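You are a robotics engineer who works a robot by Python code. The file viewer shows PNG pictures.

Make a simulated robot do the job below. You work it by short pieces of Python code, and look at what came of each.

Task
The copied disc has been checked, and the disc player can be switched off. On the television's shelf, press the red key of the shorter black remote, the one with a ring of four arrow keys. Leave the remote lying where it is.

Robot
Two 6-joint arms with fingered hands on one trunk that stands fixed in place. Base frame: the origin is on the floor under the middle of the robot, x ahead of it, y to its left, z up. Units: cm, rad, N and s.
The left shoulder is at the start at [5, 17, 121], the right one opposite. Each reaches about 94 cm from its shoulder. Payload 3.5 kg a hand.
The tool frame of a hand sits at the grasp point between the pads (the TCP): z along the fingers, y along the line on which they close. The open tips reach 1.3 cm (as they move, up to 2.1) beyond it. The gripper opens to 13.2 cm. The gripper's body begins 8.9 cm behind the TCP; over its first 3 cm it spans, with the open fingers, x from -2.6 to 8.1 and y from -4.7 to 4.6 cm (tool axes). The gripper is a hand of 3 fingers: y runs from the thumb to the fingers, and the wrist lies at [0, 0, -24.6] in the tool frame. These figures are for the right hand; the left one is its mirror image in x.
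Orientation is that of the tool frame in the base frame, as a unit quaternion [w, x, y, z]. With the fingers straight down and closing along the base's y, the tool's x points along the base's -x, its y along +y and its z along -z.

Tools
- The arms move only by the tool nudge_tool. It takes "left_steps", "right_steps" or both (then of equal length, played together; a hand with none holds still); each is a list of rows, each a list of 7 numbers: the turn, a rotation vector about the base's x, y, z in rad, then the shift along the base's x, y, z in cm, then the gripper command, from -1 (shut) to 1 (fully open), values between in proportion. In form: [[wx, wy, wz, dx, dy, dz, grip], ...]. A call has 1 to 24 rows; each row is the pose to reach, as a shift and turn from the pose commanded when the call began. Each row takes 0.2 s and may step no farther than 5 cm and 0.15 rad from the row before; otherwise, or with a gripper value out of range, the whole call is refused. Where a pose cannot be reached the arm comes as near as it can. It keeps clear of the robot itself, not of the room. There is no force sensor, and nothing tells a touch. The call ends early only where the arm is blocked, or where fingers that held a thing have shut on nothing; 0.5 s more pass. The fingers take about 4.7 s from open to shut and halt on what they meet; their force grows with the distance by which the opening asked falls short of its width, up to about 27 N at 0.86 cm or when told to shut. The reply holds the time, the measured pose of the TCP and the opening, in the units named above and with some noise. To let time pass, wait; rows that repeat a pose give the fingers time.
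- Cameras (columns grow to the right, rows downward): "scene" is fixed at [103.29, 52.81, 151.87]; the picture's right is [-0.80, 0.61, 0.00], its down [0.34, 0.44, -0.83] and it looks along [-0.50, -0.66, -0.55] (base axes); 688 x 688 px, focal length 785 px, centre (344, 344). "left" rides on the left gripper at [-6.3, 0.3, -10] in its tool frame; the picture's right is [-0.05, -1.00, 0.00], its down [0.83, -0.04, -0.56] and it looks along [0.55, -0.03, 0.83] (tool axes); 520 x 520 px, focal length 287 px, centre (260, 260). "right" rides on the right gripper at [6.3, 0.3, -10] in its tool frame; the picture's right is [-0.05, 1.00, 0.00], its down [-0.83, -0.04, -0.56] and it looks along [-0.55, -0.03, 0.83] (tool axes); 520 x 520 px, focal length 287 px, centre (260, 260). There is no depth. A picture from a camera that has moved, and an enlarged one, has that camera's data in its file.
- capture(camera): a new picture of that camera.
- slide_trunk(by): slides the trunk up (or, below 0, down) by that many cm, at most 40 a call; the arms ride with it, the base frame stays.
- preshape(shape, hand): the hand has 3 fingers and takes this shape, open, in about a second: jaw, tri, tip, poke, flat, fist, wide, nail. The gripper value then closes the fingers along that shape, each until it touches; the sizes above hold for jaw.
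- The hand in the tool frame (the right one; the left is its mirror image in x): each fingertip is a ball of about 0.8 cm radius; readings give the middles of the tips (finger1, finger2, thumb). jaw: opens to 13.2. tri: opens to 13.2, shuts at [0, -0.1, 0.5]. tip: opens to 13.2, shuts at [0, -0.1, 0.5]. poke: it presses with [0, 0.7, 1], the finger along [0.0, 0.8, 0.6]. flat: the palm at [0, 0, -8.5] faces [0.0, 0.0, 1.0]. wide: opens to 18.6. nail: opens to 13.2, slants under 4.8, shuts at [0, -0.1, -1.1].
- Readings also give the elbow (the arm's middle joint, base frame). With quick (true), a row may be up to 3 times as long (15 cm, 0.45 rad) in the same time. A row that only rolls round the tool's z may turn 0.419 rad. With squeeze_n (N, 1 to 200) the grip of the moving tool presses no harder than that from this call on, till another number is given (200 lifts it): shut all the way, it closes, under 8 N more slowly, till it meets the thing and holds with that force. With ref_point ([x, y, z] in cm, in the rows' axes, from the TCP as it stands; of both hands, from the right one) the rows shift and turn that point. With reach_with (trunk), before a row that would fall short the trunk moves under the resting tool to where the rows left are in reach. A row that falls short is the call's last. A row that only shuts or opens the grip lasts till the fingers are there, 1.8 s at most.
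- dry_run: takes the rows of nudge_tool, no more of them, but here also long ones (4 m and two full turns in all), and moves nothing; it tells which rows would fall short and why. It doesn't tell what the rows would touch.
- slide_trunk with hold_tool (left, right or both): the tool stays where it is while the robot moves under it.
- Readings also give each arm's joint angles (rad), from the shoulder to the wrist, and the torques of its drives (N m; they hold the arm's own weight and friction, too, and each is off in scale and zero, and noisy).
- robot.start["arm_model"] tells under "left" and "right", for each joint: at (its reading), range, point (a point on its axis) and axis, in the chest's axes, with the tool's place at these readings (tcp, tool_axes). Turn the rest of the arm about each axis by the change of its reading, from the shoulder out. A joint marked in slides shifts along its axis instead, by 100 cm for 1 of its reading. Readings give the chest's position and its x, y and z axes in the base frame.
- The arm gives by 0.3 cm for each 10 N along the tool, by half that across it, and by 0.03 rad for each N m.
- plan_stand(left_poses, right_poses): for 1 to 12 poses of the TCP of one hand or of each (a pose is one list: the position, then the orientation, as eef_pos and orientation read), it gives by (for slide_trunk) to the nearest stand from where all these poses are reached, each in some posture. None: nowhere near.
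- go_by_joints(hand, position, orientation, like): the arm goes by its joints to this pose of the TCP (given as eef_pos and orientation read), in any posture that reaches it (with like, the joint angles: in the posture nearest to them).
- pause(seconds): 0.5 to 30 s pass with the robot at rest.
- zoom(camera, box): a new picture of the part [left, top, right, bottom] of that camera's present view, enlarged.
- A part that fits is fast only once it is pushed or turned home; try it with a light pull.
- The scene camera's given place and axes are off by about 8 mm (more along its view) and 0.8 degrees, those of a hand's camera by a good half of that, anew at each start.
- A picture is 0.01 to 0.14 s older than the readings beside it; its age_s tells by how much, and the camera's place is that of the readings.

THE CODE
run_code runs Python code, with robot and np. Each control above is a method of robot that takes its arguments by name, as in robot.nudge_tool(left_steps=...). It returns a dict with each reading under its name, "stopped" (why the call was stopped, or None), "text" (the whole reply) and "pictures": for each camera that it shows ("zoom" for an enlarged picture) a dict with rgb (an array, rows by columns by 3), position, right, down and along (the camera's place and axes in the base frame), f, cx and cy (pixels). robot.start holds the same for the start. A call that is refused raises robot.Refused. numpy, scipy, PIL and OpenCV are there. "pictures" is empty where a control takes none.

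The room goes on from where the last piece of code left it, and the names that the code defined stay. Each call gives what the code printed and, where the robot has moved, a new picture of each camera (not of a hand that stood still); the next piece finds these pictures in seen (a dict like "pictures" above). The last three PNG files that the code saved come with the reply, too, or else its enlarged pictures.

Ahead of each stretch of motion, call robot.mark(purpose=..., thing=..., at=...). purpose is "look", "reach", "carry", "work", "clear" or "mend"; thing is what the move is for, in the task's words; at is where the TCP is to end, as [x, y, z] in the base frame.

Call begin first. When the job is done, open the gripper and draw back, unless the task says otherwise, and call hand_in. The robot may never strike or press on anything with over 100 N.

Request:
begin()

```text
The code runs in /workdir/runs/start0.
time_s: 0.0
left_eef_pos: [51.42, 22.98, 115.84]
left_orientation: [0.0, 0.0, 1.0, 0.001]
left_grip_width: 13.19
left_shape: jaw
left_fingertips: [[-1.18, 7.41, 0.55], [1.16, 7.44, 0.54], [0.0, -7.49, 0.38]]
left_joint angles: [0.127, 1.967, 0.0, 0.086, -0.002, -1.967, 1.443]
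left_joint torques: [-0.3, 10.26, 0.09, 7.17, 0.01, -0.03, -0.12]
left_elbow: [42.38, 21.66, 136.86]
right_eef_pos: [56.88, -19.29, 120.41]
right_orientation: [0.0, -0.001, 1.0, 0.0]
right_grip_width: 13.2
right_shape: jaw
right_fingertips: [[1.21, 7.42, 0.48], [-1.23, 7.39, 0.51], [0.02, -7.39, 0.4]]
right_joint angles: [0.045, 2.007, 0.0, 0.152, 0.0, -2.007, -1.616]
right_joint torques: [0.14, 11.6, 0.32, 11.37, -0.07, 0.05, -0.18]
right_elbow: [47.98, -18.99, 140.92]
trunk travel left (down, up): [-69.5, 1.5]
chest position: [-0.04, -0.04, 121.05]
chest axes: [[1.0, 0.0, -0.0001], [0.0, 1.0, 0.0], [0.0001, 0.0, 1.0]]
at 0 s; pictures: scene, right, left
```

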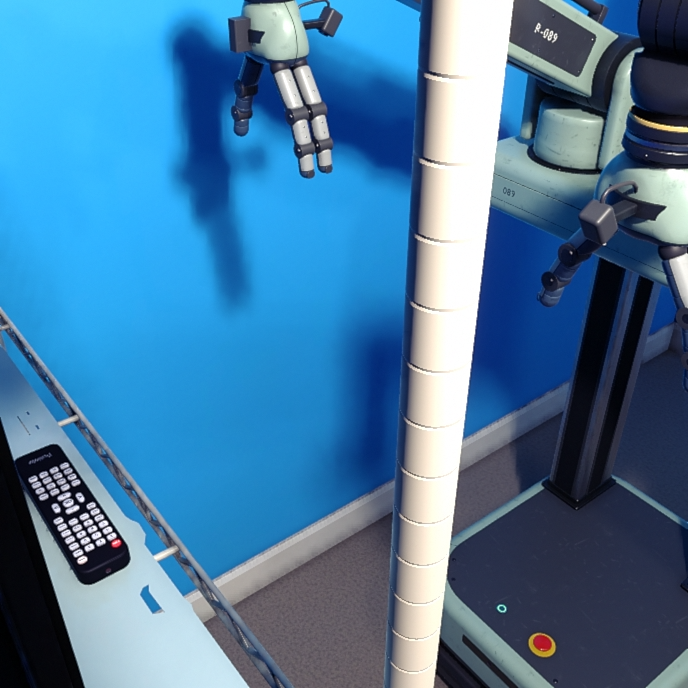

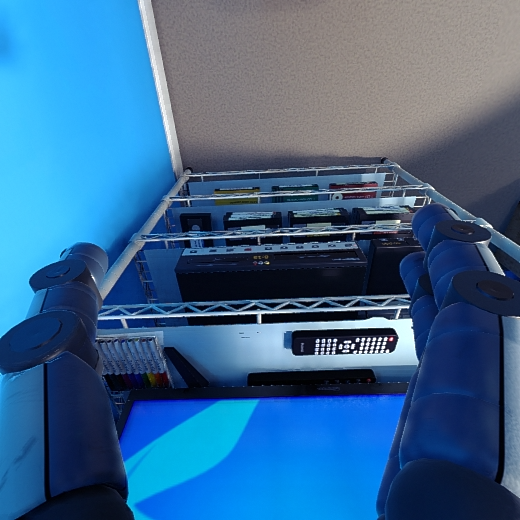

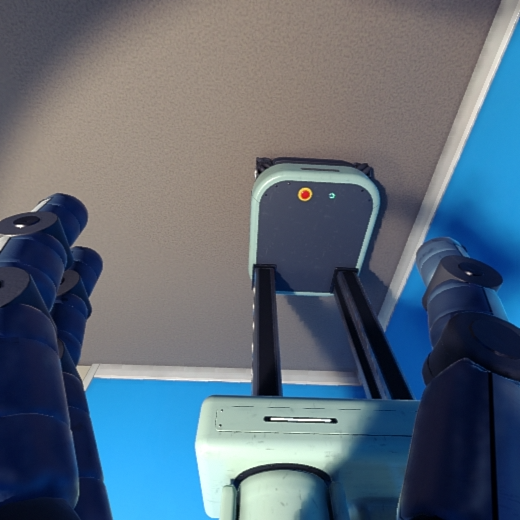

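```python
from PIL import Image
s=robot.start
print(s.keys())
for k,p in s['pictures'].items():
    print(k,{a:b for a,b in p.items() if a!='rgb'})
print(s['arm_model'])
z1=robot.zoom(camera='scene',box=[0,430,170,600])
z2=robot.zoom(camera='right',box=[230,270,420,460])
z3=robot.zoom(camera='right',box=[90,270,280,460])
for i,z in enumerate([z1,z2,z3]):
    p=z['pictures']['zoom']
    print({a:b for a,b in p.items() if a!='rgb'},p['rgb'].shape)
    Image.fromarray(p['rgb']).save(f'z{i}.png')
```

```text
dict_keys(['stopped', 'text', 'time_s', 'left_eef_pos', 'left_orientation', 'left_grip_width', 'left_shape', 'left_fingertips', 'left_joint angles', 'left_joint torques', 'left_elbow', 'right_eef_pos', 'right_orientation', 'right_grip_width', 'right_shape', 'right_fingertips', 'right_joint angles', 'right_joint torques', 'right_elbow', 'trunk travel left (down, up)', 'chest position', 'chest axes', 'pictures', 'arm_model'])
scene {'position': array([103.29,  52.81, 151.87]), 'right': array([-0.7955,  0.606 ,  0.    ]), 'down': array([ 0.3358,  0.4408, -0.8324]), 'along': array([-0.5044, -0.6622, -0.5542]), 'f': 784.8, 'cx': 344.0, 'cy': 344.0, 'age_s': 0.086}
right {'position': array([ 50.59, -19.  , 130.47]), 'right': array([ 5.250e-02,  9.987e-01, -5.000e-04]), 'down': array([ 0.8309, -0.0434,  0.5547]), 'along': array([ 0.554 , -0.0296, -0.8321]), 'f': 286.9, 'cx': 260.0, 'cy': 260.0, 'age_s': 0.044}
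left {'position': array([ 57.65,  23.31, 125.74]), 'right': array([ 5.210e-02, -9.987e-01, -6.000e-04]), 'down': array([-0.8304, -0.0437,  0.5553]), 'along': array([-0.5546, -0.0284, -0.8316]), 'f': 286.9, 'cx': 260.0, 'cy': 260.0, 'age_s': 0.022}
{'left': {'at': [0.12689, 1.96629, 0.00017, 0.08639, -0.00122, -1.96611, 1.44339], 'range': [[-1.8675, 1.8675], [0.66323, 2.40855], [0.0, 0.0], [0.0, 0.27925], [-2.86234, 2.86234], [-2.00713, 2.00713], [-3.00197, 3.00197]], 'point': [[4.99, 17.0, -12.93], [4.99, 16.99, 0.07], [32.45, 20.5, 11.63], [42.18, 21.74, 15.73], [42.18, 21.74, 15.73], [51.34, 22.91, 19.59], [51.34, 22.91, 13.09]], 'axis': [[-0.0001, 0.0, 1.0], [0.1266, -0.992, 0.0], [0.0, 0.0, 0.0], [0.9154, 0.1168, 0.3854], [-0.9154, -0.1168, -0.3854], [0.127, -0.9919, -0.0011], [-0.0001, -0.0011, 1.0]], 'slides': [False, False, False, True, False, False, False], 'tcp': [51.34, 22.94, -5.05], 'tool_axes': [[-1.0, 0.0001, -0.0001], [0.0001, 1.0, 0.0011], [0.0001, 0.0011, -1.0]]}, 'right': {'at': [0.04468, 2.00695, 0.0, 0.15237, 0.0, -2.00695, -1.61548], 'range': [[-1.8675, 1.8675], [0.66323, 2.40855], [0.0, 0.0], [0.0, 0.27925], [-2.86234, 2.86234], [-2.00713, 2.00713], [-3.00197, 3.00197]], 'point': [[4.99, -17.0, -12.93], [4.99, -17.01, 0.07], [32.15, -18.22, 12.75], [47.76, -18.92, 20.03], [47.76, -18.92, 20.03], [56.81, -19.32, 24.26], [56.81, -19.32, 17.76]], 'axis': [[0.0001, 0.0, -1.0], [-0.0446, -0.999, -0.0001], [0.0, 0.0, 0.0], [0.9054, -0.0404, 0.4226], [0.9054, -0.0404, 0.4226], [-0.0446, -0.999, 0.0], [0.0002, 0.0, -1.0]], 'slides': [False, False, False, True, False, False, False], 'tcp': [56.82, -19.32, -0.38], 'tool_axes': [[-1.0, 0.0, -0.0002], [0.0, 1.0, 0.0], [0.0002, 0.0, -1.0]]}}
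{'position': array([103.29,  52.81, 151.87]), 'right': array([-0.7955,  0.606 ,  0.    ]), 'down': array([ 0.3358,  0.4408, -0.8324]), 'along': array([-0.5044, -0.6622, -0.5542]), 'f': 3176.2, 'cx': 1392.2, 'cy': -348.0, 'age_s': 0.086} (688, 688, 3)
{'position': array([ 50.59, -19.  , 130.47]), 'right': array([ 5.250e-02,  9.987e-01, -5.000e-04]), 'down': array([ 0.8309, -0.0434,  0.5547]), 'along': array([ 0.554 , -0.0296, -0.8321]), 'f': 785.2, 'cx': 82.1, 'cy': -27.4, 'age_s': 0.044} (520, 520, 3)
{'position': array([ 50.59, -19.  , 130.47]), 'right': array([ 5.250e-02,  9.987e-01, -5.000e-04]), 'down': array([ 0.8309, -0.0434,  0.5547]), 'along': array([ 0.554 , -0.0296, -0.8321]), 'f': 785.2, 'cx': 465.3, 'cy': -27.4, 'age_s': 0.044} (520, 520, 3)
at 0 s; pictures: z0.png, z1.png, z2.png
```

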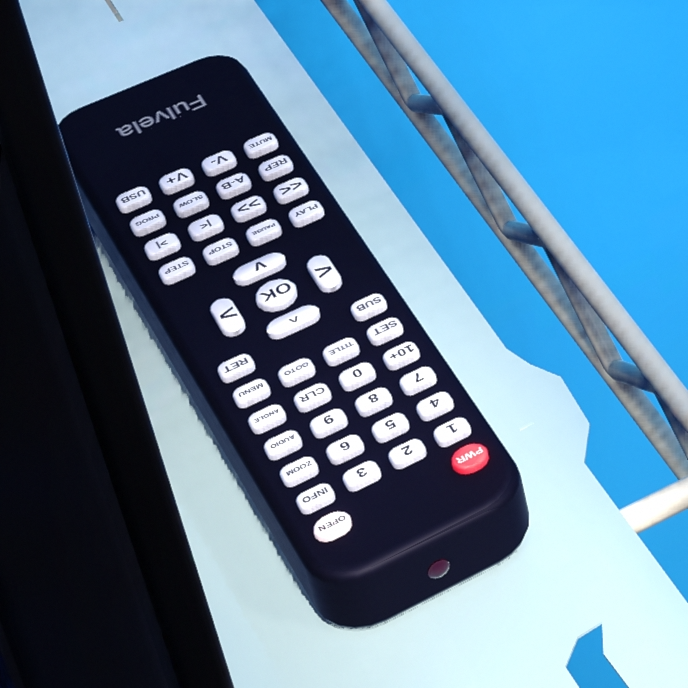

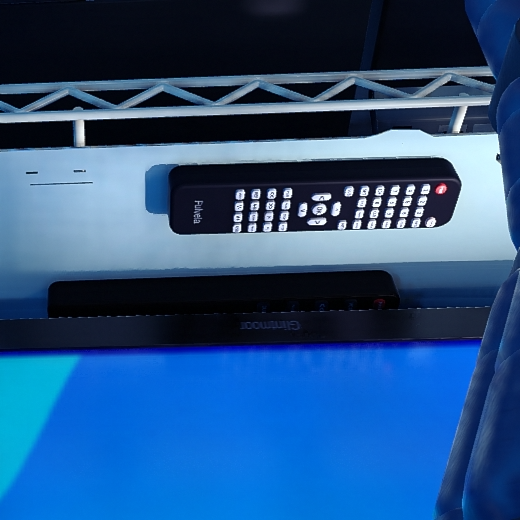

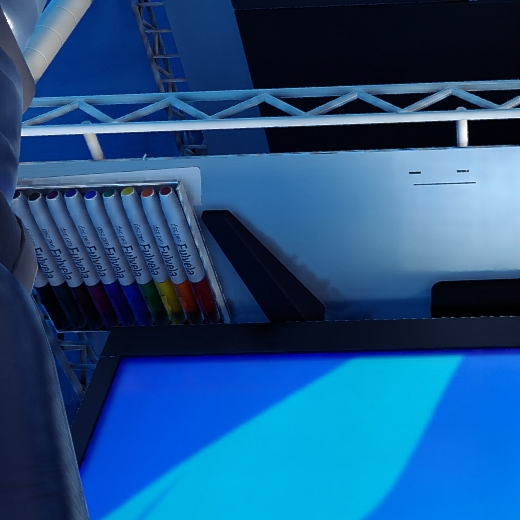

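```python
def ray(p,u,v):
    d=p['along']+p['right']*(u-p['cx'])/p['f']+p['down']*(v-p['cy'])/p['f']
    return np.array(p['position'],float),d/np.linalg.norm(d)
def tri(rs):
    A=np.zeros((3,3));b=np.zeros(3)
    for o,d in rs:
        M=np.eye(3)-np.outer(d,d);A+=M;b+=M@o
    x=np.linalg.solve(A,b)
    return x,[float(np.linalg.norm(np.cross(x-o,d))) for o,d in rs]
def proj(p,x):
    d=np.array(x)-p['position'];z=d@p['along']
    return np.array([p['cx']+p['f']*(d@p['right'])/z,p['cy']+p['f']*(d@p['down'])/z])
P1=z1['pictures']['zoom'];P2=z2['pictures']['zoom']
for n,a,b in [('pwr',(470,457),(441,189)),('open',(333,525),(431,223)),('ok',(276,293),(320,210)),('mute',(261,143),(240,194)),('usb',(133,198),(237,229))]:
    print(n,tri([ray(P1,*a),ray(P2,*b)]))
z4=robot.zoom(camera='right',box=[320,305,410,395]);P4=z4['pictures']['zoom']
Image.fromarray(P4['rgb']).resize((1040,1040),Image.LANCZOS).save('z4.png')
z5=robot.zoom(camera='right',box=[160,160,440,440]);P5=z5['pictures']['zoom']
Image.fromarray(P5['rgb']).resize((1040,1040),Image.LANCZOS).save('z5.png')
z6=robot.zoom(camera='right',box=[215,215,305,305]);P6=z6['pictures']['zoom']
Image.fromarray(P6['rgb']).resize((1040,1040),Image.LANCZOS).rotate(180).save('z6.png')
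```

```text
pwr (array([89.87165262,  1.16324262, 97.43124217]), [0.03543826827494673, 0.03543826827491819])
open (array([93.07050205,  1.16971011, 97.43553318]), [0.02216498728497495, 0.022164987284997575])
ok (array([91.41554037, -6.17718141, 97.55418067]), [0.12303819327460364, 0.12303819327462516])
mute (array([ 89.74446515, -11.34981942,  97.55905371]), [0.20209498719143112, 0.20209498719143365])
usb (array([ 92.99764917, -11.33281971,  97.59414814]), [0.15949776372640528, 0.15949776372641025])
at 0 s; pictures: z4.png, z5.png, z6.png
```

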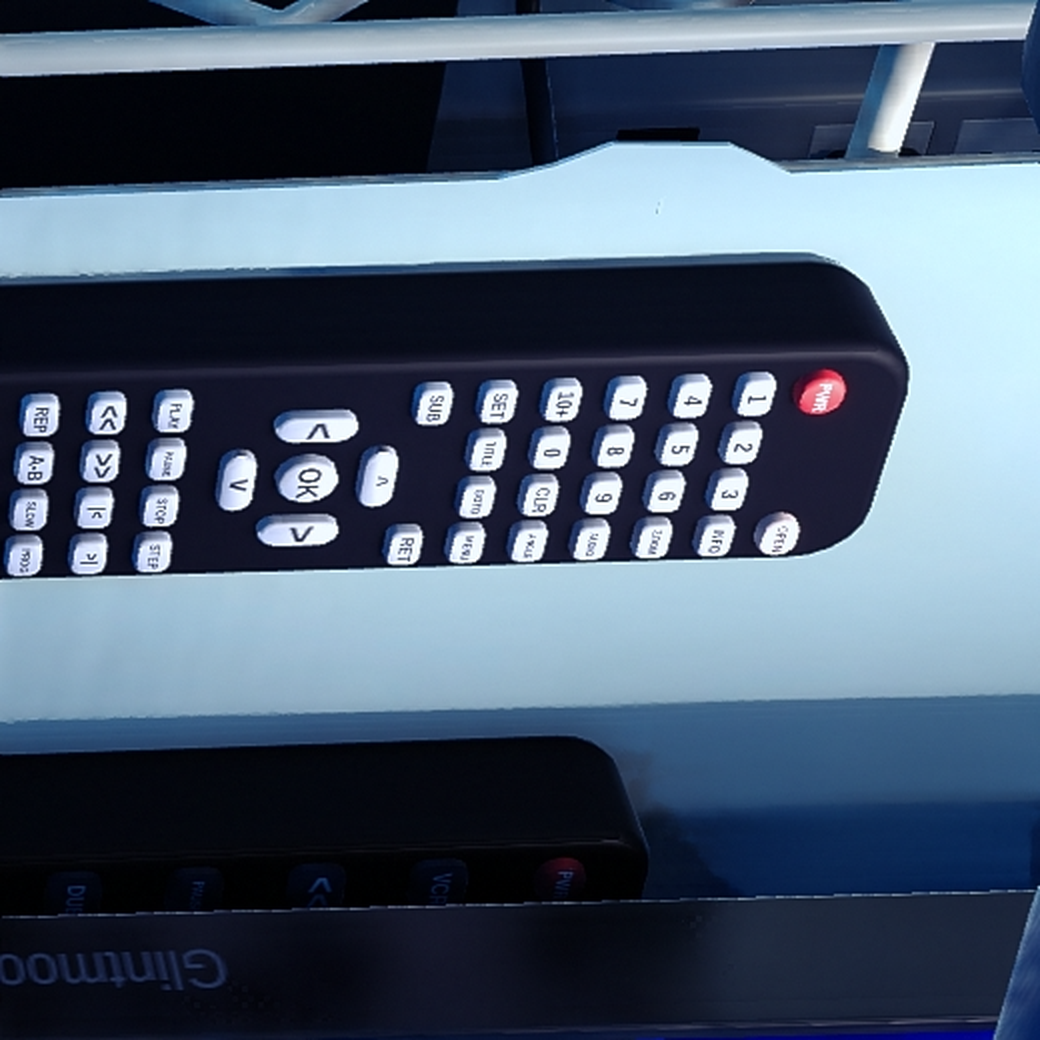

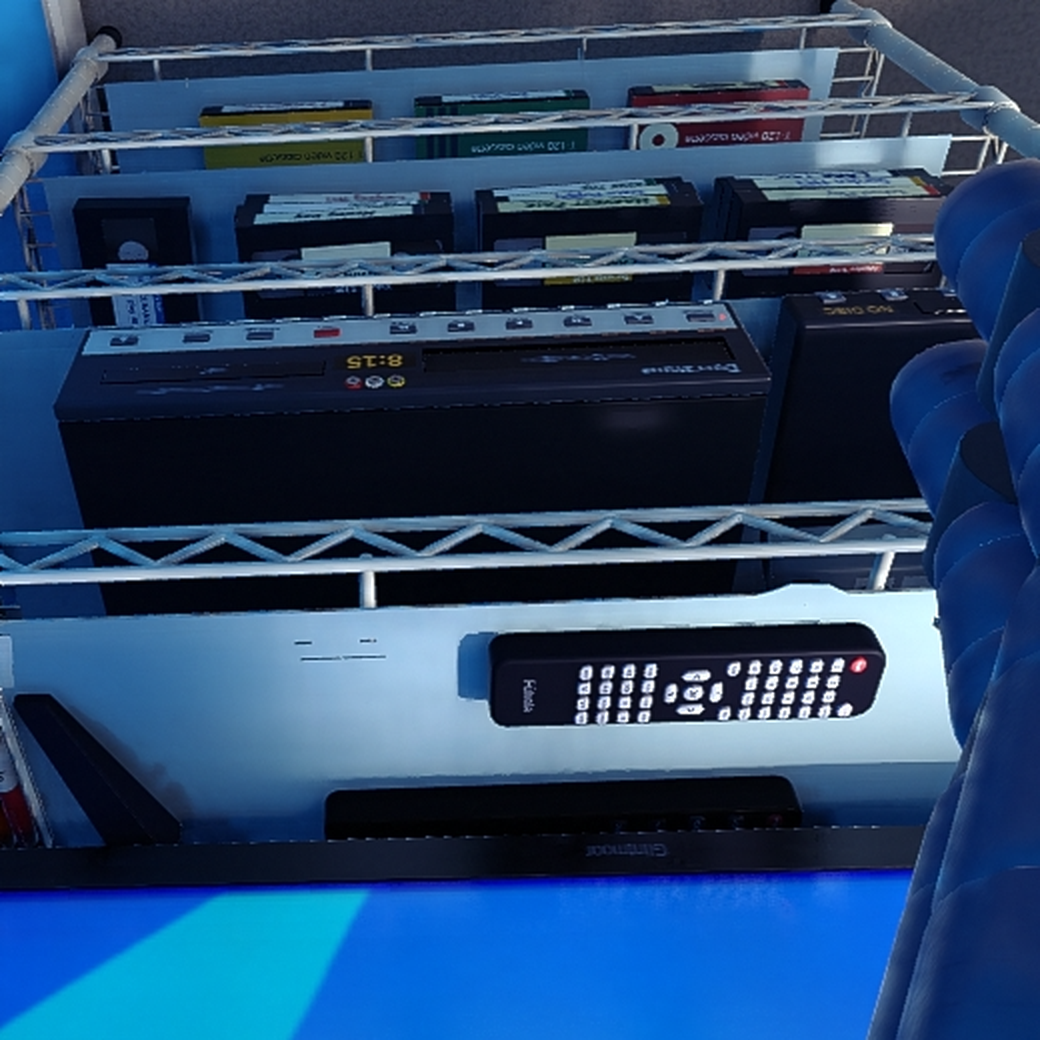

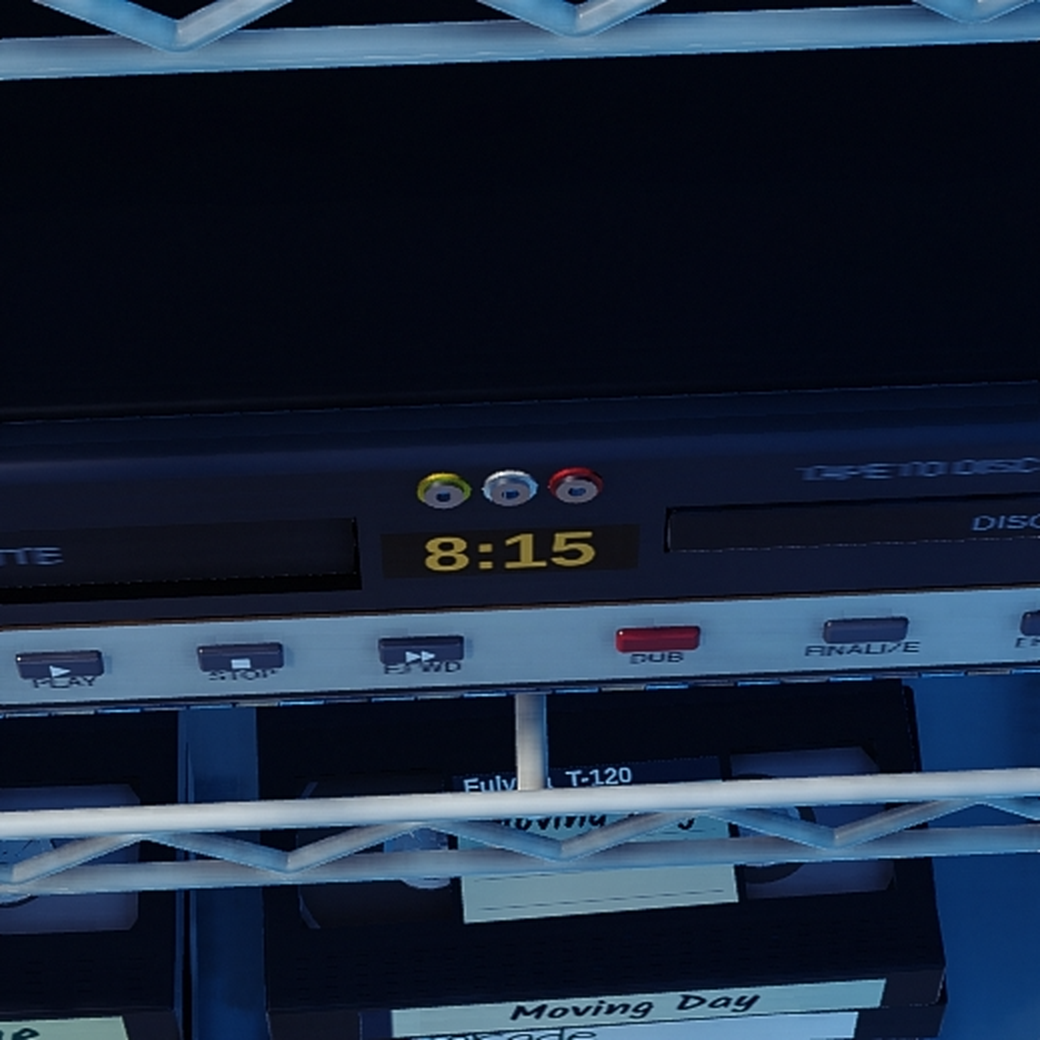

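```python
z7=robot.zoom(camera='right',box=[360,200,447,287]);P7=z7['pictures']['zoom']
Image.fromarray(P7['rgb']).resize((1040,1040),Image.LANCZOS).rotate(180).save('z7.png')
robot.mark(purpose='reach',thing='red key of the shorter black remote',at=[89.5,1.2,99.0])
r=robot.preshape(shape='poke',hand='right')
print(r['text'])
z8=robot.zoom(camera='scene',box=[180,0,400,220]);P8=z8['pictures']['zoom']
Image.fromarray(P8['rgb']).save('z8.png')
z9=robot.zoom(camera='right',box=[360,180,480,300]);P9=z9['pictures']['zoom']
Image.fromarray(P9['rgb']).resize((1040,1040),Image.LANCZOS).rotate(180).save('z9.png')
```

```text
time_s: 1.6
left_eef_pos: [51.43, 22.98, 115.86]
left_orientation: [0.0, 0.0, 1.0, 0.001]
left_grip_width: 13.19
left_shape: jaw
left_fingertips: [[-1.18, 7.41, 0.55], [1.16, 7.44, 0.54], [0.0, -7.49, 0.38]]
left_joint angles: [0.127, 1.967, 0.0, 0.087, -0.002, -1.967, 1.443]
left_joint torques: [-0.07, 10.55, 0.27, 7.66, 0.07, 0.05, -0.07]
left_elbow: [42.37, 21.89, 136.5]
right_eef_pos: [56.9, -19.28, 120.44]
right_orientation: [0.0, -0.001, 1.0, 0.0]
right_grip_width: 0.01
right_shape: poke
right_fingertips: [[1.18, 1.62, -1.77], [-1.18, 1.6, -1.82], [0.07, 2.6, -1.53]]
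right_joint angles: [0.044, 2.007, 0.0, 0.152, 0.0, -2.007, -1.616]
right_joint torques: [-0.5, 12.01, 0.2, 10.26, -0.05, 0.0, -0.18]
right_elbow: [47.98, -18.99, 140.92]
trunk travel left (down, up): [-69.5, 1.5]
chest position: [-0.04, -0.04, 121.05]
chest axes: [[1.0, 0.0, -0.0001], [0.0, 1.0, 0.0], [0.0001, 0.0, 1.0]]
at 2 s; pictures: scene, right, z7.png, z8.png, z9.png
```

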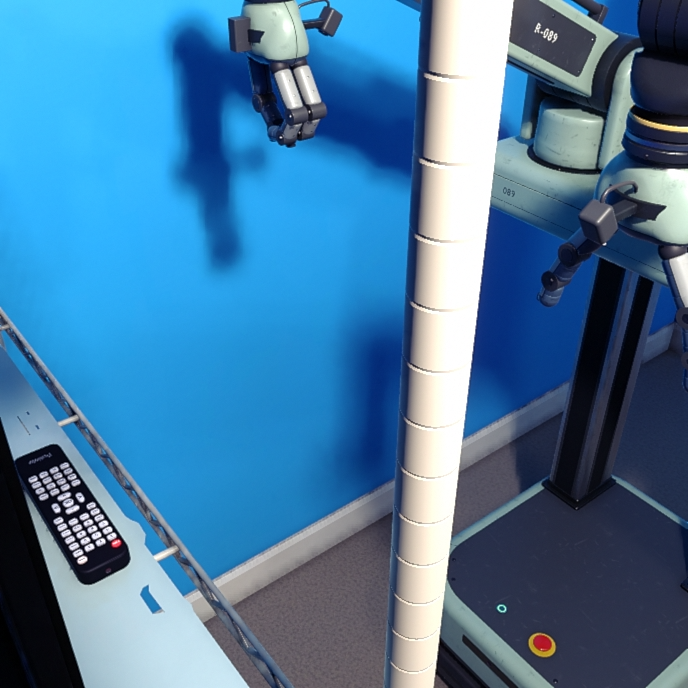

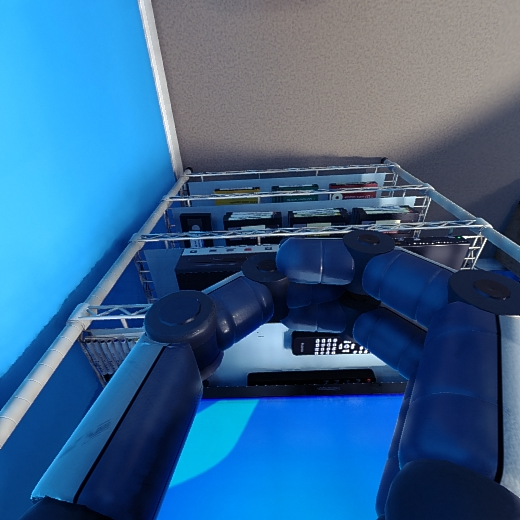

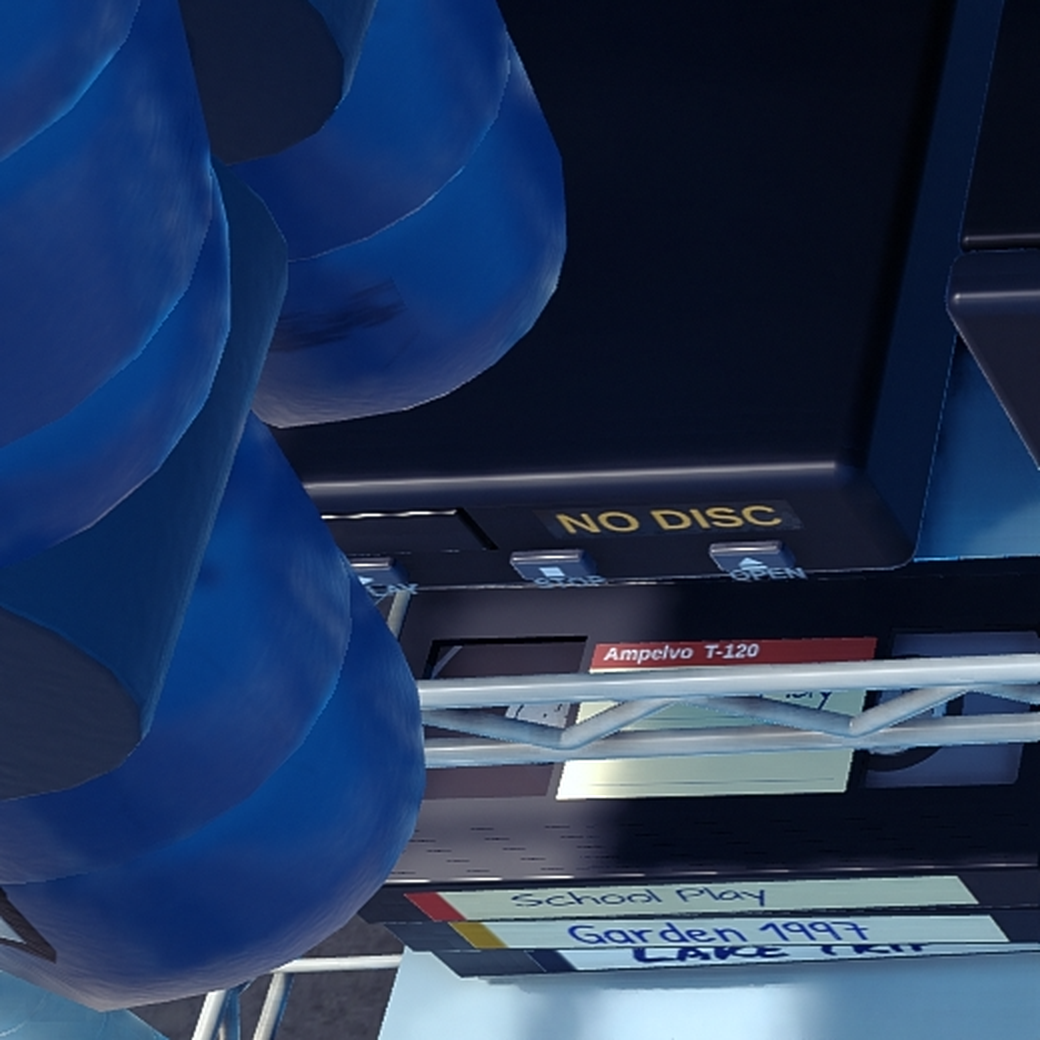

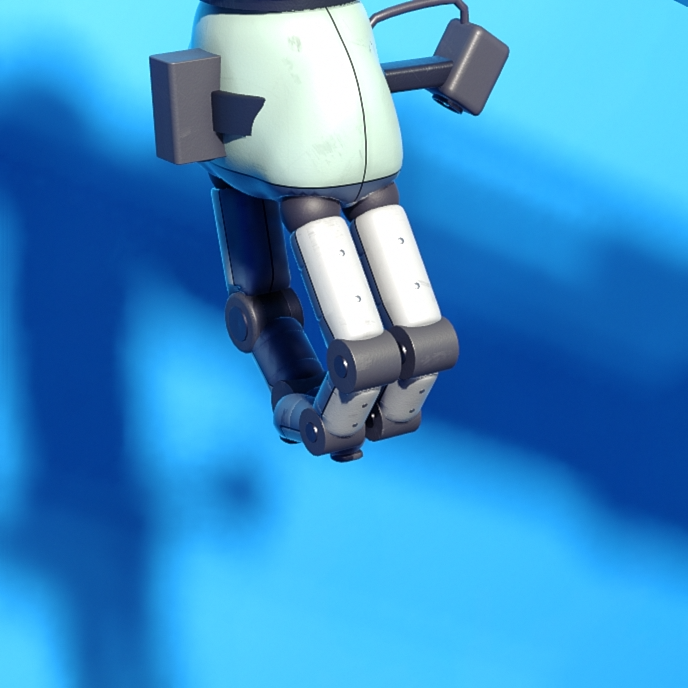

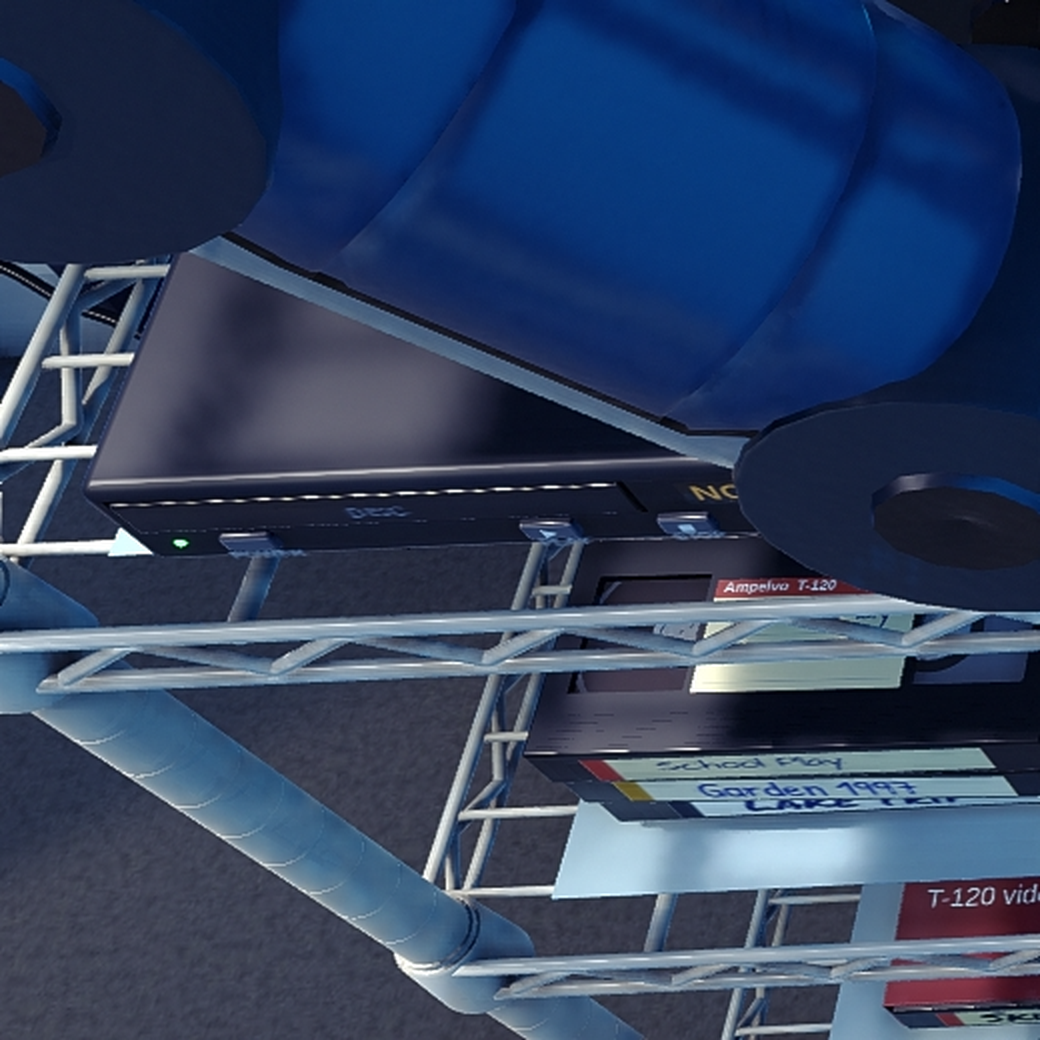

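```python
c=robot.capture(camera='right');print(c['text'])
z=robot.zoom(camera='right',box=[190,160,450,420]);PA=z['pictures']['zoom']
def gam(a,g=0.55): return (255*(a/255.)**g).astype(np.uint8)
Image.fromarray(gam(PA['rgb'])).resize((1040,1040),Image.LANCZOS).save('a.png')
z=robot.zoom(camera='scene',box=[230,50,345,165]);PB=z['pictures']['zoom']
Image.fromarray(gam(PB['rgb'])).resize((1032,1032),Image.LANCZOS).save('b.png')
print(z['text'])
```

```text
taken
5.98 times; it has an f, cx and cy of its own
at 2 s; pictures: a.png, b.png
```

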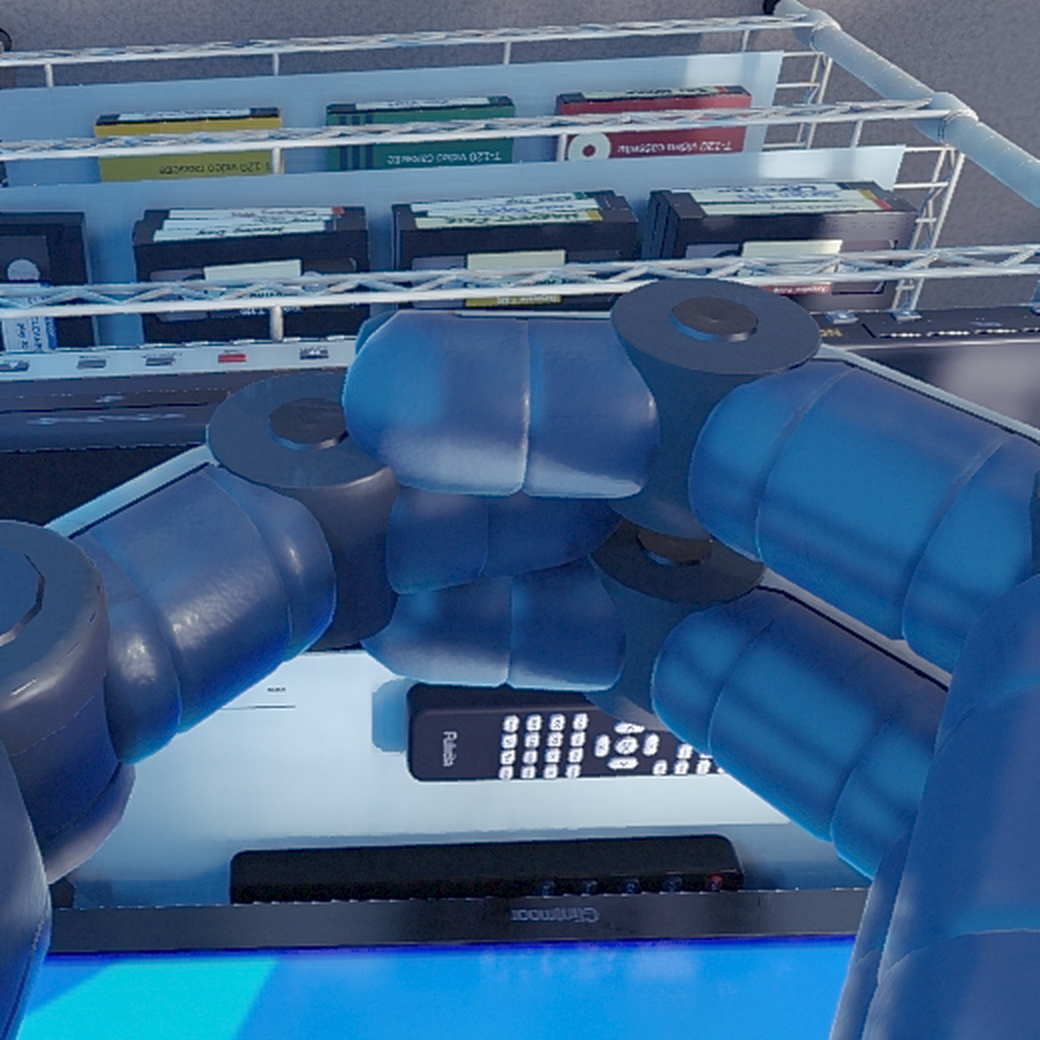

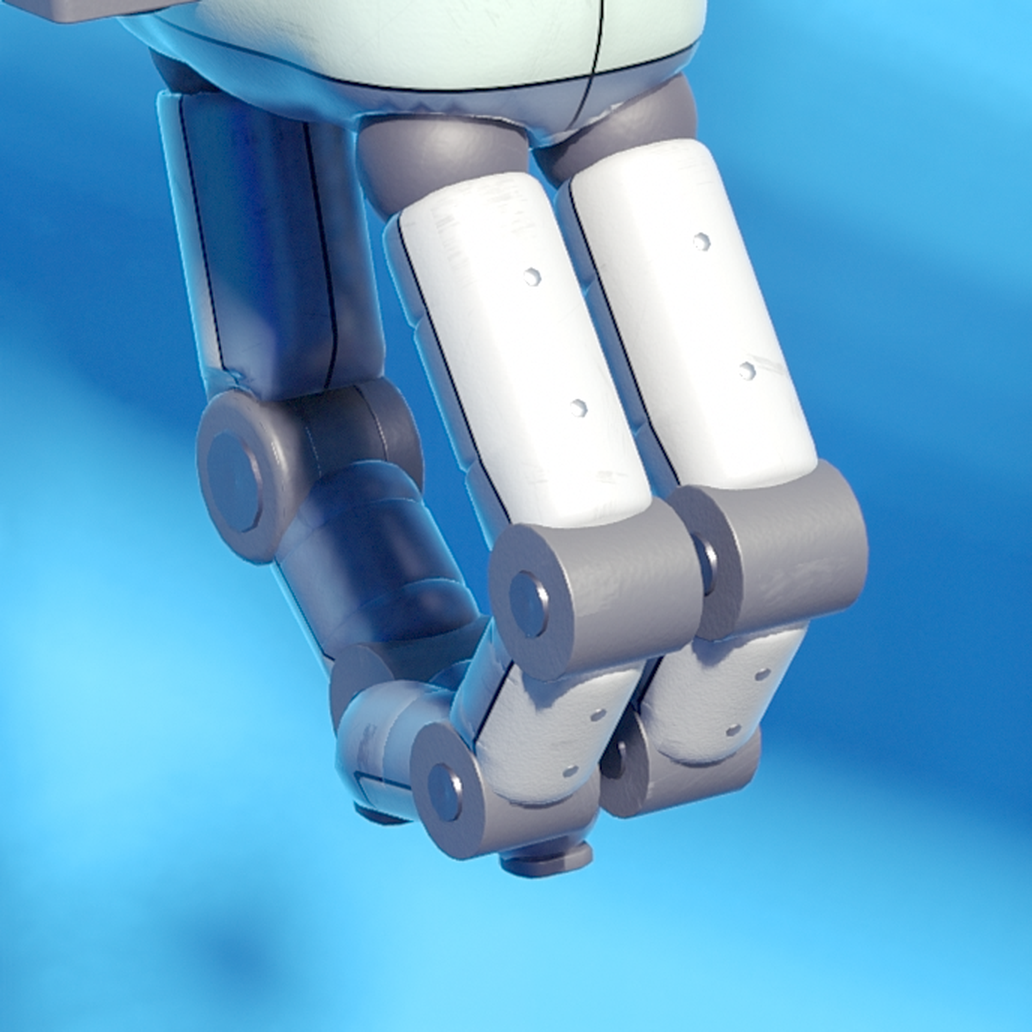

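```python
r=robot.pause(seconds=0.5);print(r['time_s'],r['right_fingertips'],r['right_grip_width'])
```

```text
2.1 [[1.2, 1.77, -2.17], [-1.16, 1.73, -2.15], [0.01, 2.63, -1.94]] 0.01
at 2 s; pictures: scene
```

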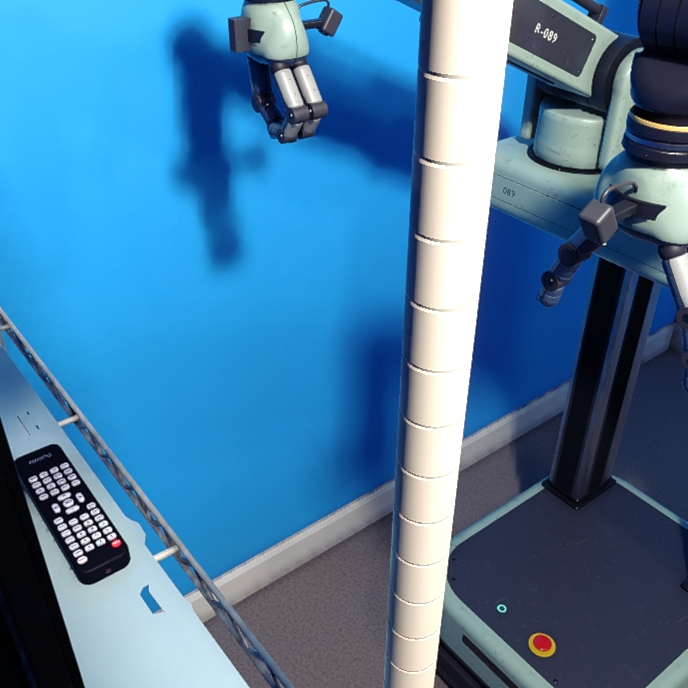

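```python
r=robot.pause(seconds=1.0);print(r['time_s'],r['right_fingertips'],r['right_grip_width'])
z=robot.zoom(camera='right',box=[140,140,520,520]);PA=z['pictures']['zoom']
Image.fromarray(gam(PA['rgb'])).resize((1040,1040),Image.LANCZOS).save('a.png')
z=robot.zoom(camera='scene',box=[230,50,345,165]);PB=z['pictures']['zoom']
Image.fromarray(gam(PB['rgb'])).resize((1032,1032),Image.LANCZOS).save('b.png')
```

```text
3.1 [[1.21, 1.89, -2.14], [-1.16, 1.8, -2.18], [0.04, 2.76, -2.05]] 0.01
at 3 s; pictures: scene, a.png, b.png
```

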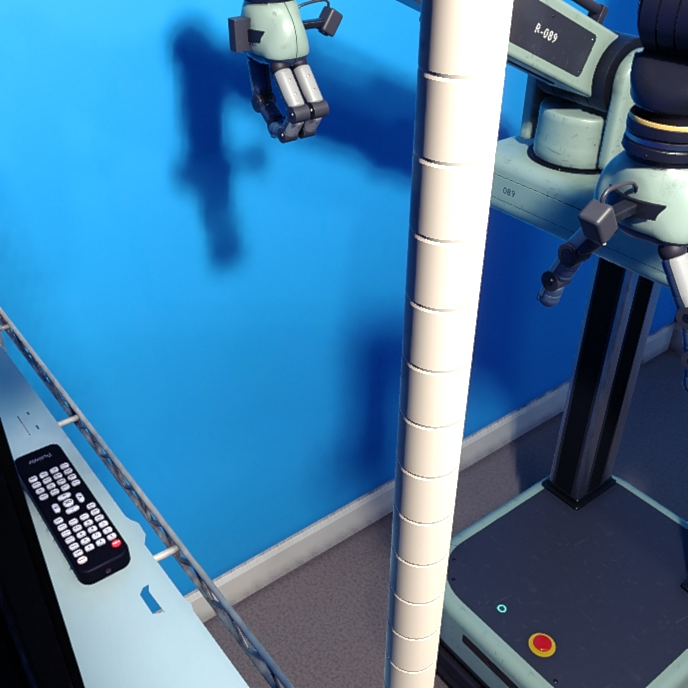

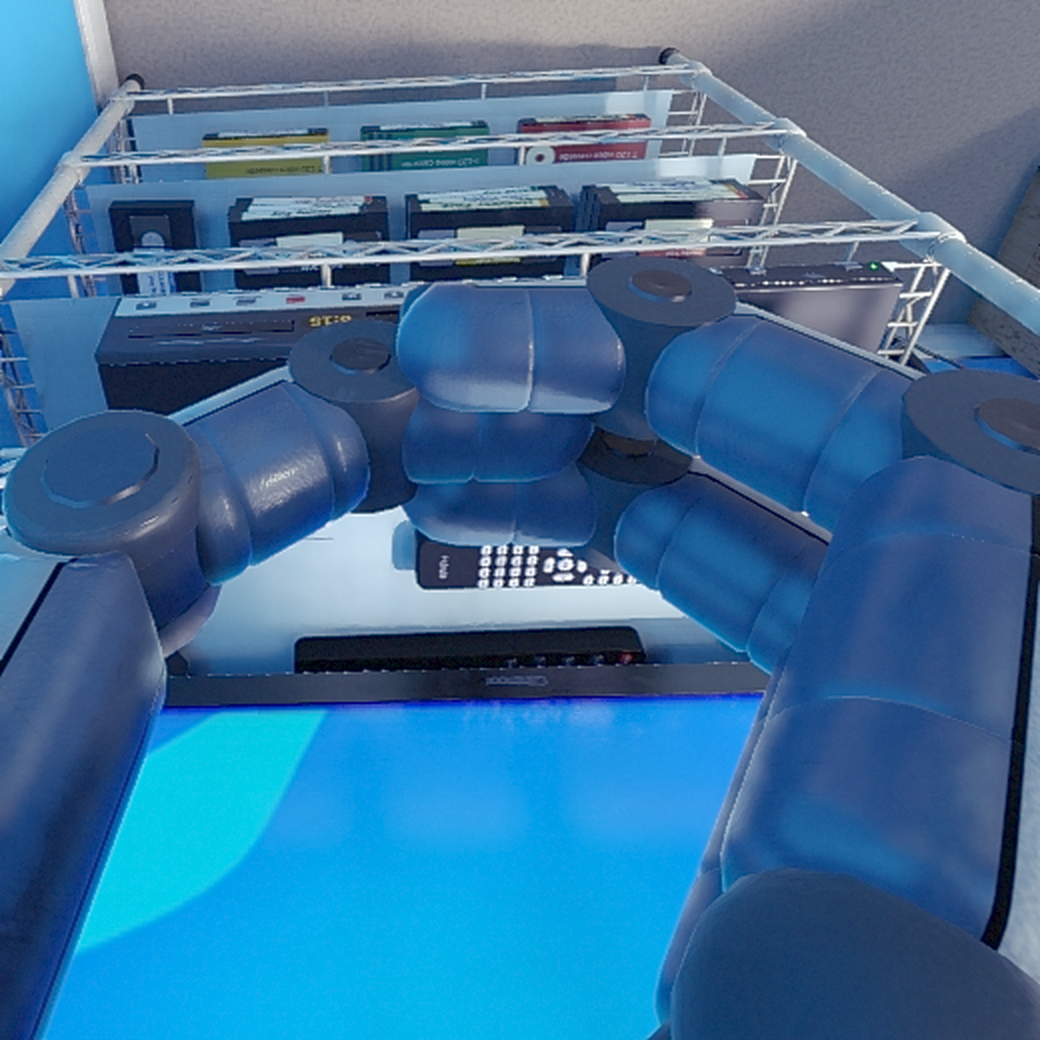

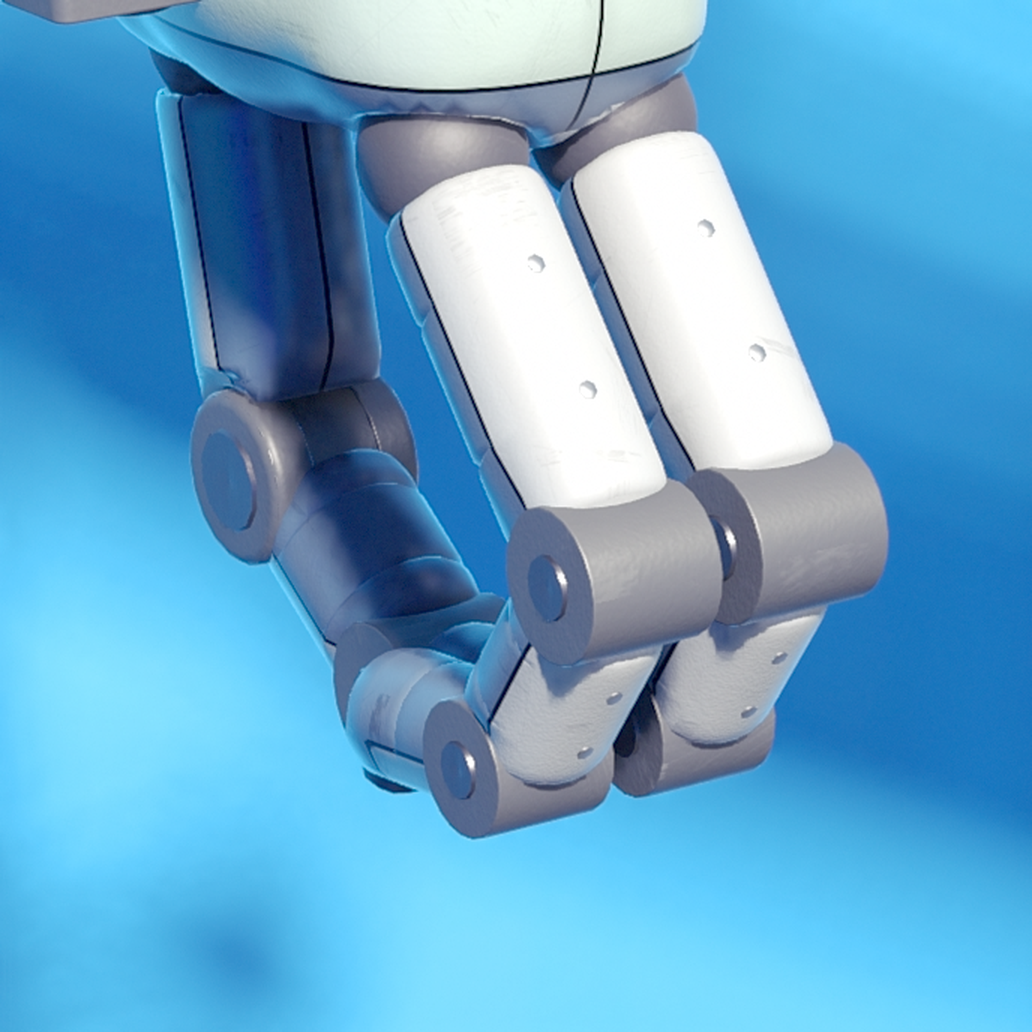

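```python
from scipy.spatial.transform import Rotation as Rot
def q2R(q): return Rot.from_quat([q[1],q[2],q[3],q[0]]).as_matrix()
def R2q(R):
    q=Rot.from_matrix(R).as_quat();return [q[3],q[0],q[1],q[2]]
S0=s['pictures']['scene'];R0c=s['pictures']['right']
def line_hit(pa,uv,pb,uv1,uv2):
    o,d=ray(pa,*uv);o1,d1=ray(pb,*uv1);_,d2=ray(pb,*uv2);n=np.cross(d1,d2)
    return o+d*((o1-o)@n)/(d@n)
print('tv bottom',line_hit(P4,(800/2,894/2),P1,(17,0),(233,688)))
print('rail top',line_hit(P4,(800/2,29/2),P1,(372,0),(688,435)))
print('sheet corner',tri([ray(P4,732/2,144/2),ray(P1,560,376)]),tri([ray(P4,790/2,173/2),ray(P1,584,462)]),tri([ray(P4,732/2,144/2),ray(P1,590,425)]),tri([ray(P4,615/2,143/2),ray(P1,560,376)]))
def ori(yaw,th,psi):
    Rs=np.diag([-1.,1,-1])
    return Rot.from_rotvec([0,0,yaw]).as_matrix()@Rot.from_rotvec([0,-th,0]).as_matrix()@Rot.from_rotvec([0,0,psi]).as_matrix()@Rs
RT=ori(np.radians(12),np.radians(47),np.radians(72));print(RT.round(3))
def path(p0,Ra,p1,Rb,n,g,ctrl=None):
    w=Rot.from_matrix(Rb@Ra.T).as_rotvec();rows=[]
    p0=np.array(p0,float);p1=np.array(p1,float)
    for i in range(1,n+1):
        t=i/n;a=0.5-0.5*np.cos(np.pi*t)
        p=p0+(p1-p0)*a if ctrl is None else (1-a)**2*p0+2*a*(1-a)*np.array(ctrl)+a*a*p1
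        rows.append([*(w*a),*(p-p0),g])
    return np.array(rows).tolist()
p0=np.array(r['right_eef_pos']);Ra=q2R(r['right_orientation'])
rows=path(p0,Ra,[84,0,107],RT,20,1)
print(robot.dry_run(right_steps=rows)['text'])
w=rows[-1][:3]
print(robot.dry_run(right_steps=rows+[[*w,*(np.array([90.3,1.5,98])-p0),1]])['text'])
```

```text
tv bottom [ 95.91779971   0.53852899 101.49647726]
rail top [84.90047958  0.81532712 94.94901626]
sheet corner (array([86.53851177, -0.61178929, 96.15463528]), [0.5482594133599303, 0.5482594133599242]) (array([87.35178383,  0.96840054, 95.41854566]), [0.007452280960368151, 0.007452280960379712]) (array([8.67331430e+01, 5.73504844e-03, 9.54055497e+01]), [0.019219637289336382, 0.019219637289320097]) (array([86.61578218, -1.75721547, 95.46100957]), [0.06440626157147696, 0.06440626157145221])
[[-0.008 -0.699  0.715]
 [-0.974  0.167  0.152]
 [-0.226 -0.696 -0.682]]
every row is in reach
right fingertips at the last pose, as now bent (base frame): [[81.0, -1.2, 107.0], [81.0, 1.1, 107.6], [80.5, 0.1, 106.7]]
every row is in reach
right fingertips at the last pose, as now bent (base frame): [[87.3, 0.3, 98.0], [87.3, 2.6, 98.6], [86.8, 1.6, 97.7]]
at 3 s; pictures: scene
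```

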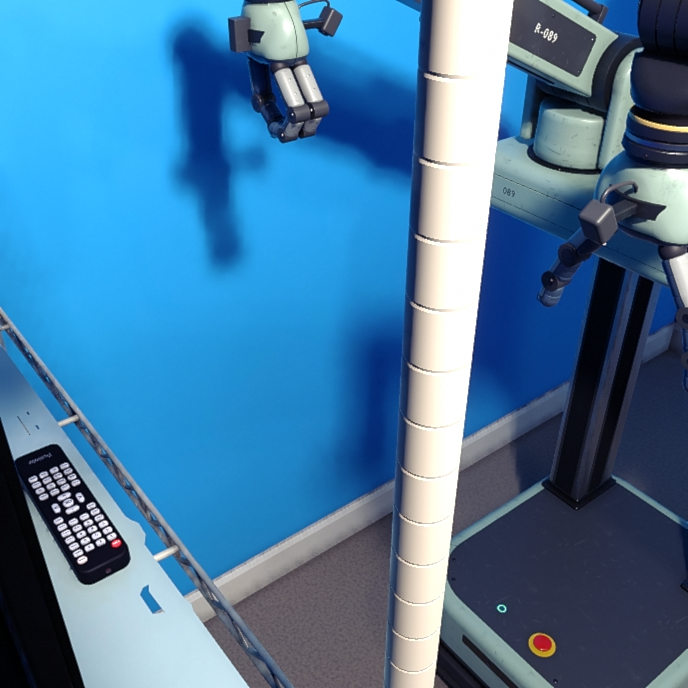

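```python
robot.mark(purpose='reach',thing='red key of the shorter black remote',at=[84,0,107])
r=robot.nudge_tool(right_steps=rows)
print(r['text'])
cmd=np.array([84,0,107.])
```

```text
time_s: 8.8
left_eef_pos: [51.44, 23.0, 115.85]
left_orientation: [0.0, 0.0, 1.0, 0.0]
left_grip_width: 13.19
left_shape: jaw
left_fingertips: [[-1.18, 7.41, 0.55], [1.16, 7.44, 0.54], [0.0, -7.49, 0.38]]
left_joint angles: [0.127, 1.967, 0.0, 0.087, -0.002, -1.967, 1.443]
left_joint torques: [-0.13, 10.59, 0.35, 7.46, 0.04, 0.05, -0.07]
left_elbow: [42.37, 21.89, 136.5]
right_eef_pos: [83.83, -0.15, 107.1]
right_orientation: [0.344, -0.612, 0.683, -0.201]
right_grip_width: 0.01
right_shape: poke
right_fingertips: [[1.22, 1.9, -2.34], [-1.13, 1.93, -2.25], [0.05, 2.78, -2.07]]
right_joint angles: [-0.211, 1.618, 0.0, 0.206, -0.007, -0.799, -2.819]
right_joint torques: [0.13, 15.23, 0.22, 1.2, -0.09, 0.6, -0.18]
right_elbow: [56.13, -5.76, 123.37]
right joints allow a turn about the tool's z of: [5.76, -0.175]
trunk travel left (down, up): [-69.5, 1.5]
chest position: [-0.02, -0.02, 121.05]
chest axes: [[1.0, 0.0, -0.0002], [0.0, 1.0, -0.0002], [0.0002, 0.0002, 1.0]]
at 9 s; pictures: scene, right
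```

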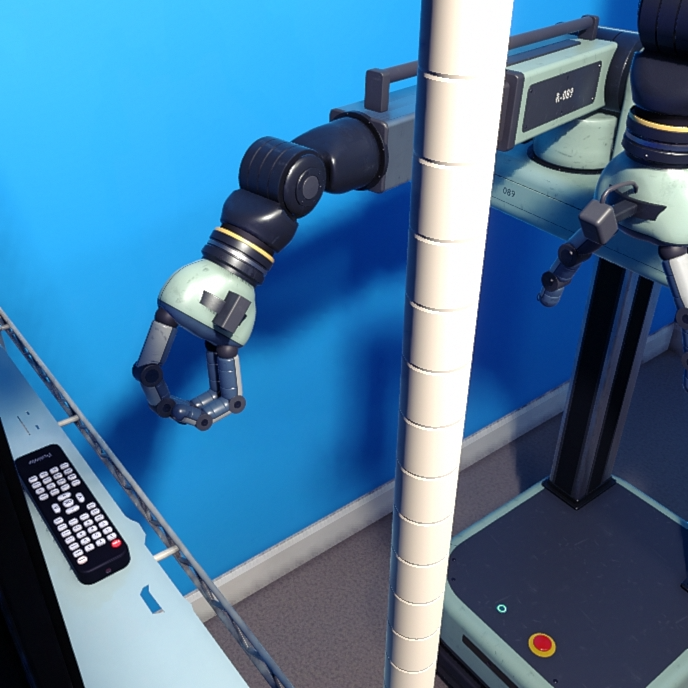

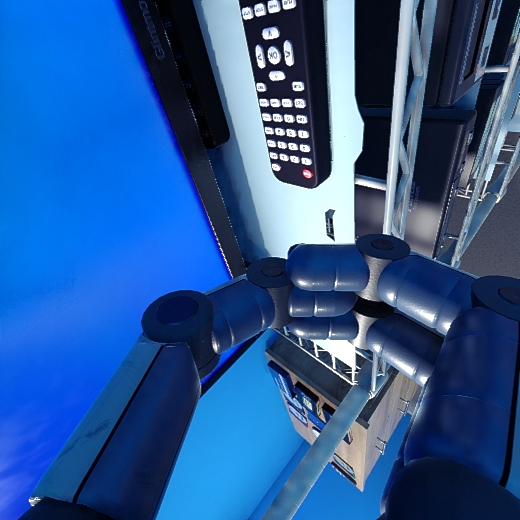

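```python
z=robot.zoom(camera='scene',box=[125,310,260,445]);PB=z['pictures']['zoom']
Image.fromarray(gam(PB['rgb'])).resize((1032,1032),Image.LANCZOS).save('b.png')
z=robot.zoom(camera='right',box=[185,0,385,200]);H1=z['pictures']['zoom'];r1=r
Image.fromarray(H1['rgb']).resize((1040,1040),Image.LANCZOS).save('h1.png')
z=robot.zoom(camera='right',box=[235,200,425,390]);PA=z['pictures']['zoom']
Image.fromarray(gam(PA['rgb'])).resize((1040,1040),Image.LANCZOS).save('a.png')
Rn=q2R(r['right_orientation']);pn=np.array(r['right_eef_pos'])
for t in r['right_fingertips']+[[0,0.06,0.52]]:
    x=pn+Rn@np.array(t);print(t,x.round(2),(proj(PB,x)*1.5).round(),(proj(PA,x)*2).round())
```

```text
[1.22, 1.9, -2.34] [ 80.81  -1.36 107.1 ] [429. 746.] [449. 305.]
[-1.13, 1.93, -2.25] [ 80.89   0.95 107.55] [511. 817.] [432. 592.]
[0.05, 2.78, -2.07] [ 8.0410e+01 -3.0000e-02  1.0657e+02] [517. 824.] [571. 430.]
[0, 0.06, 0.52] [ 8.416e+01 -6.000e-02  1.067e+02] [226. 937.] [141. 247.]
at 9 s; pictures: b.png, h1.png, a.png
```

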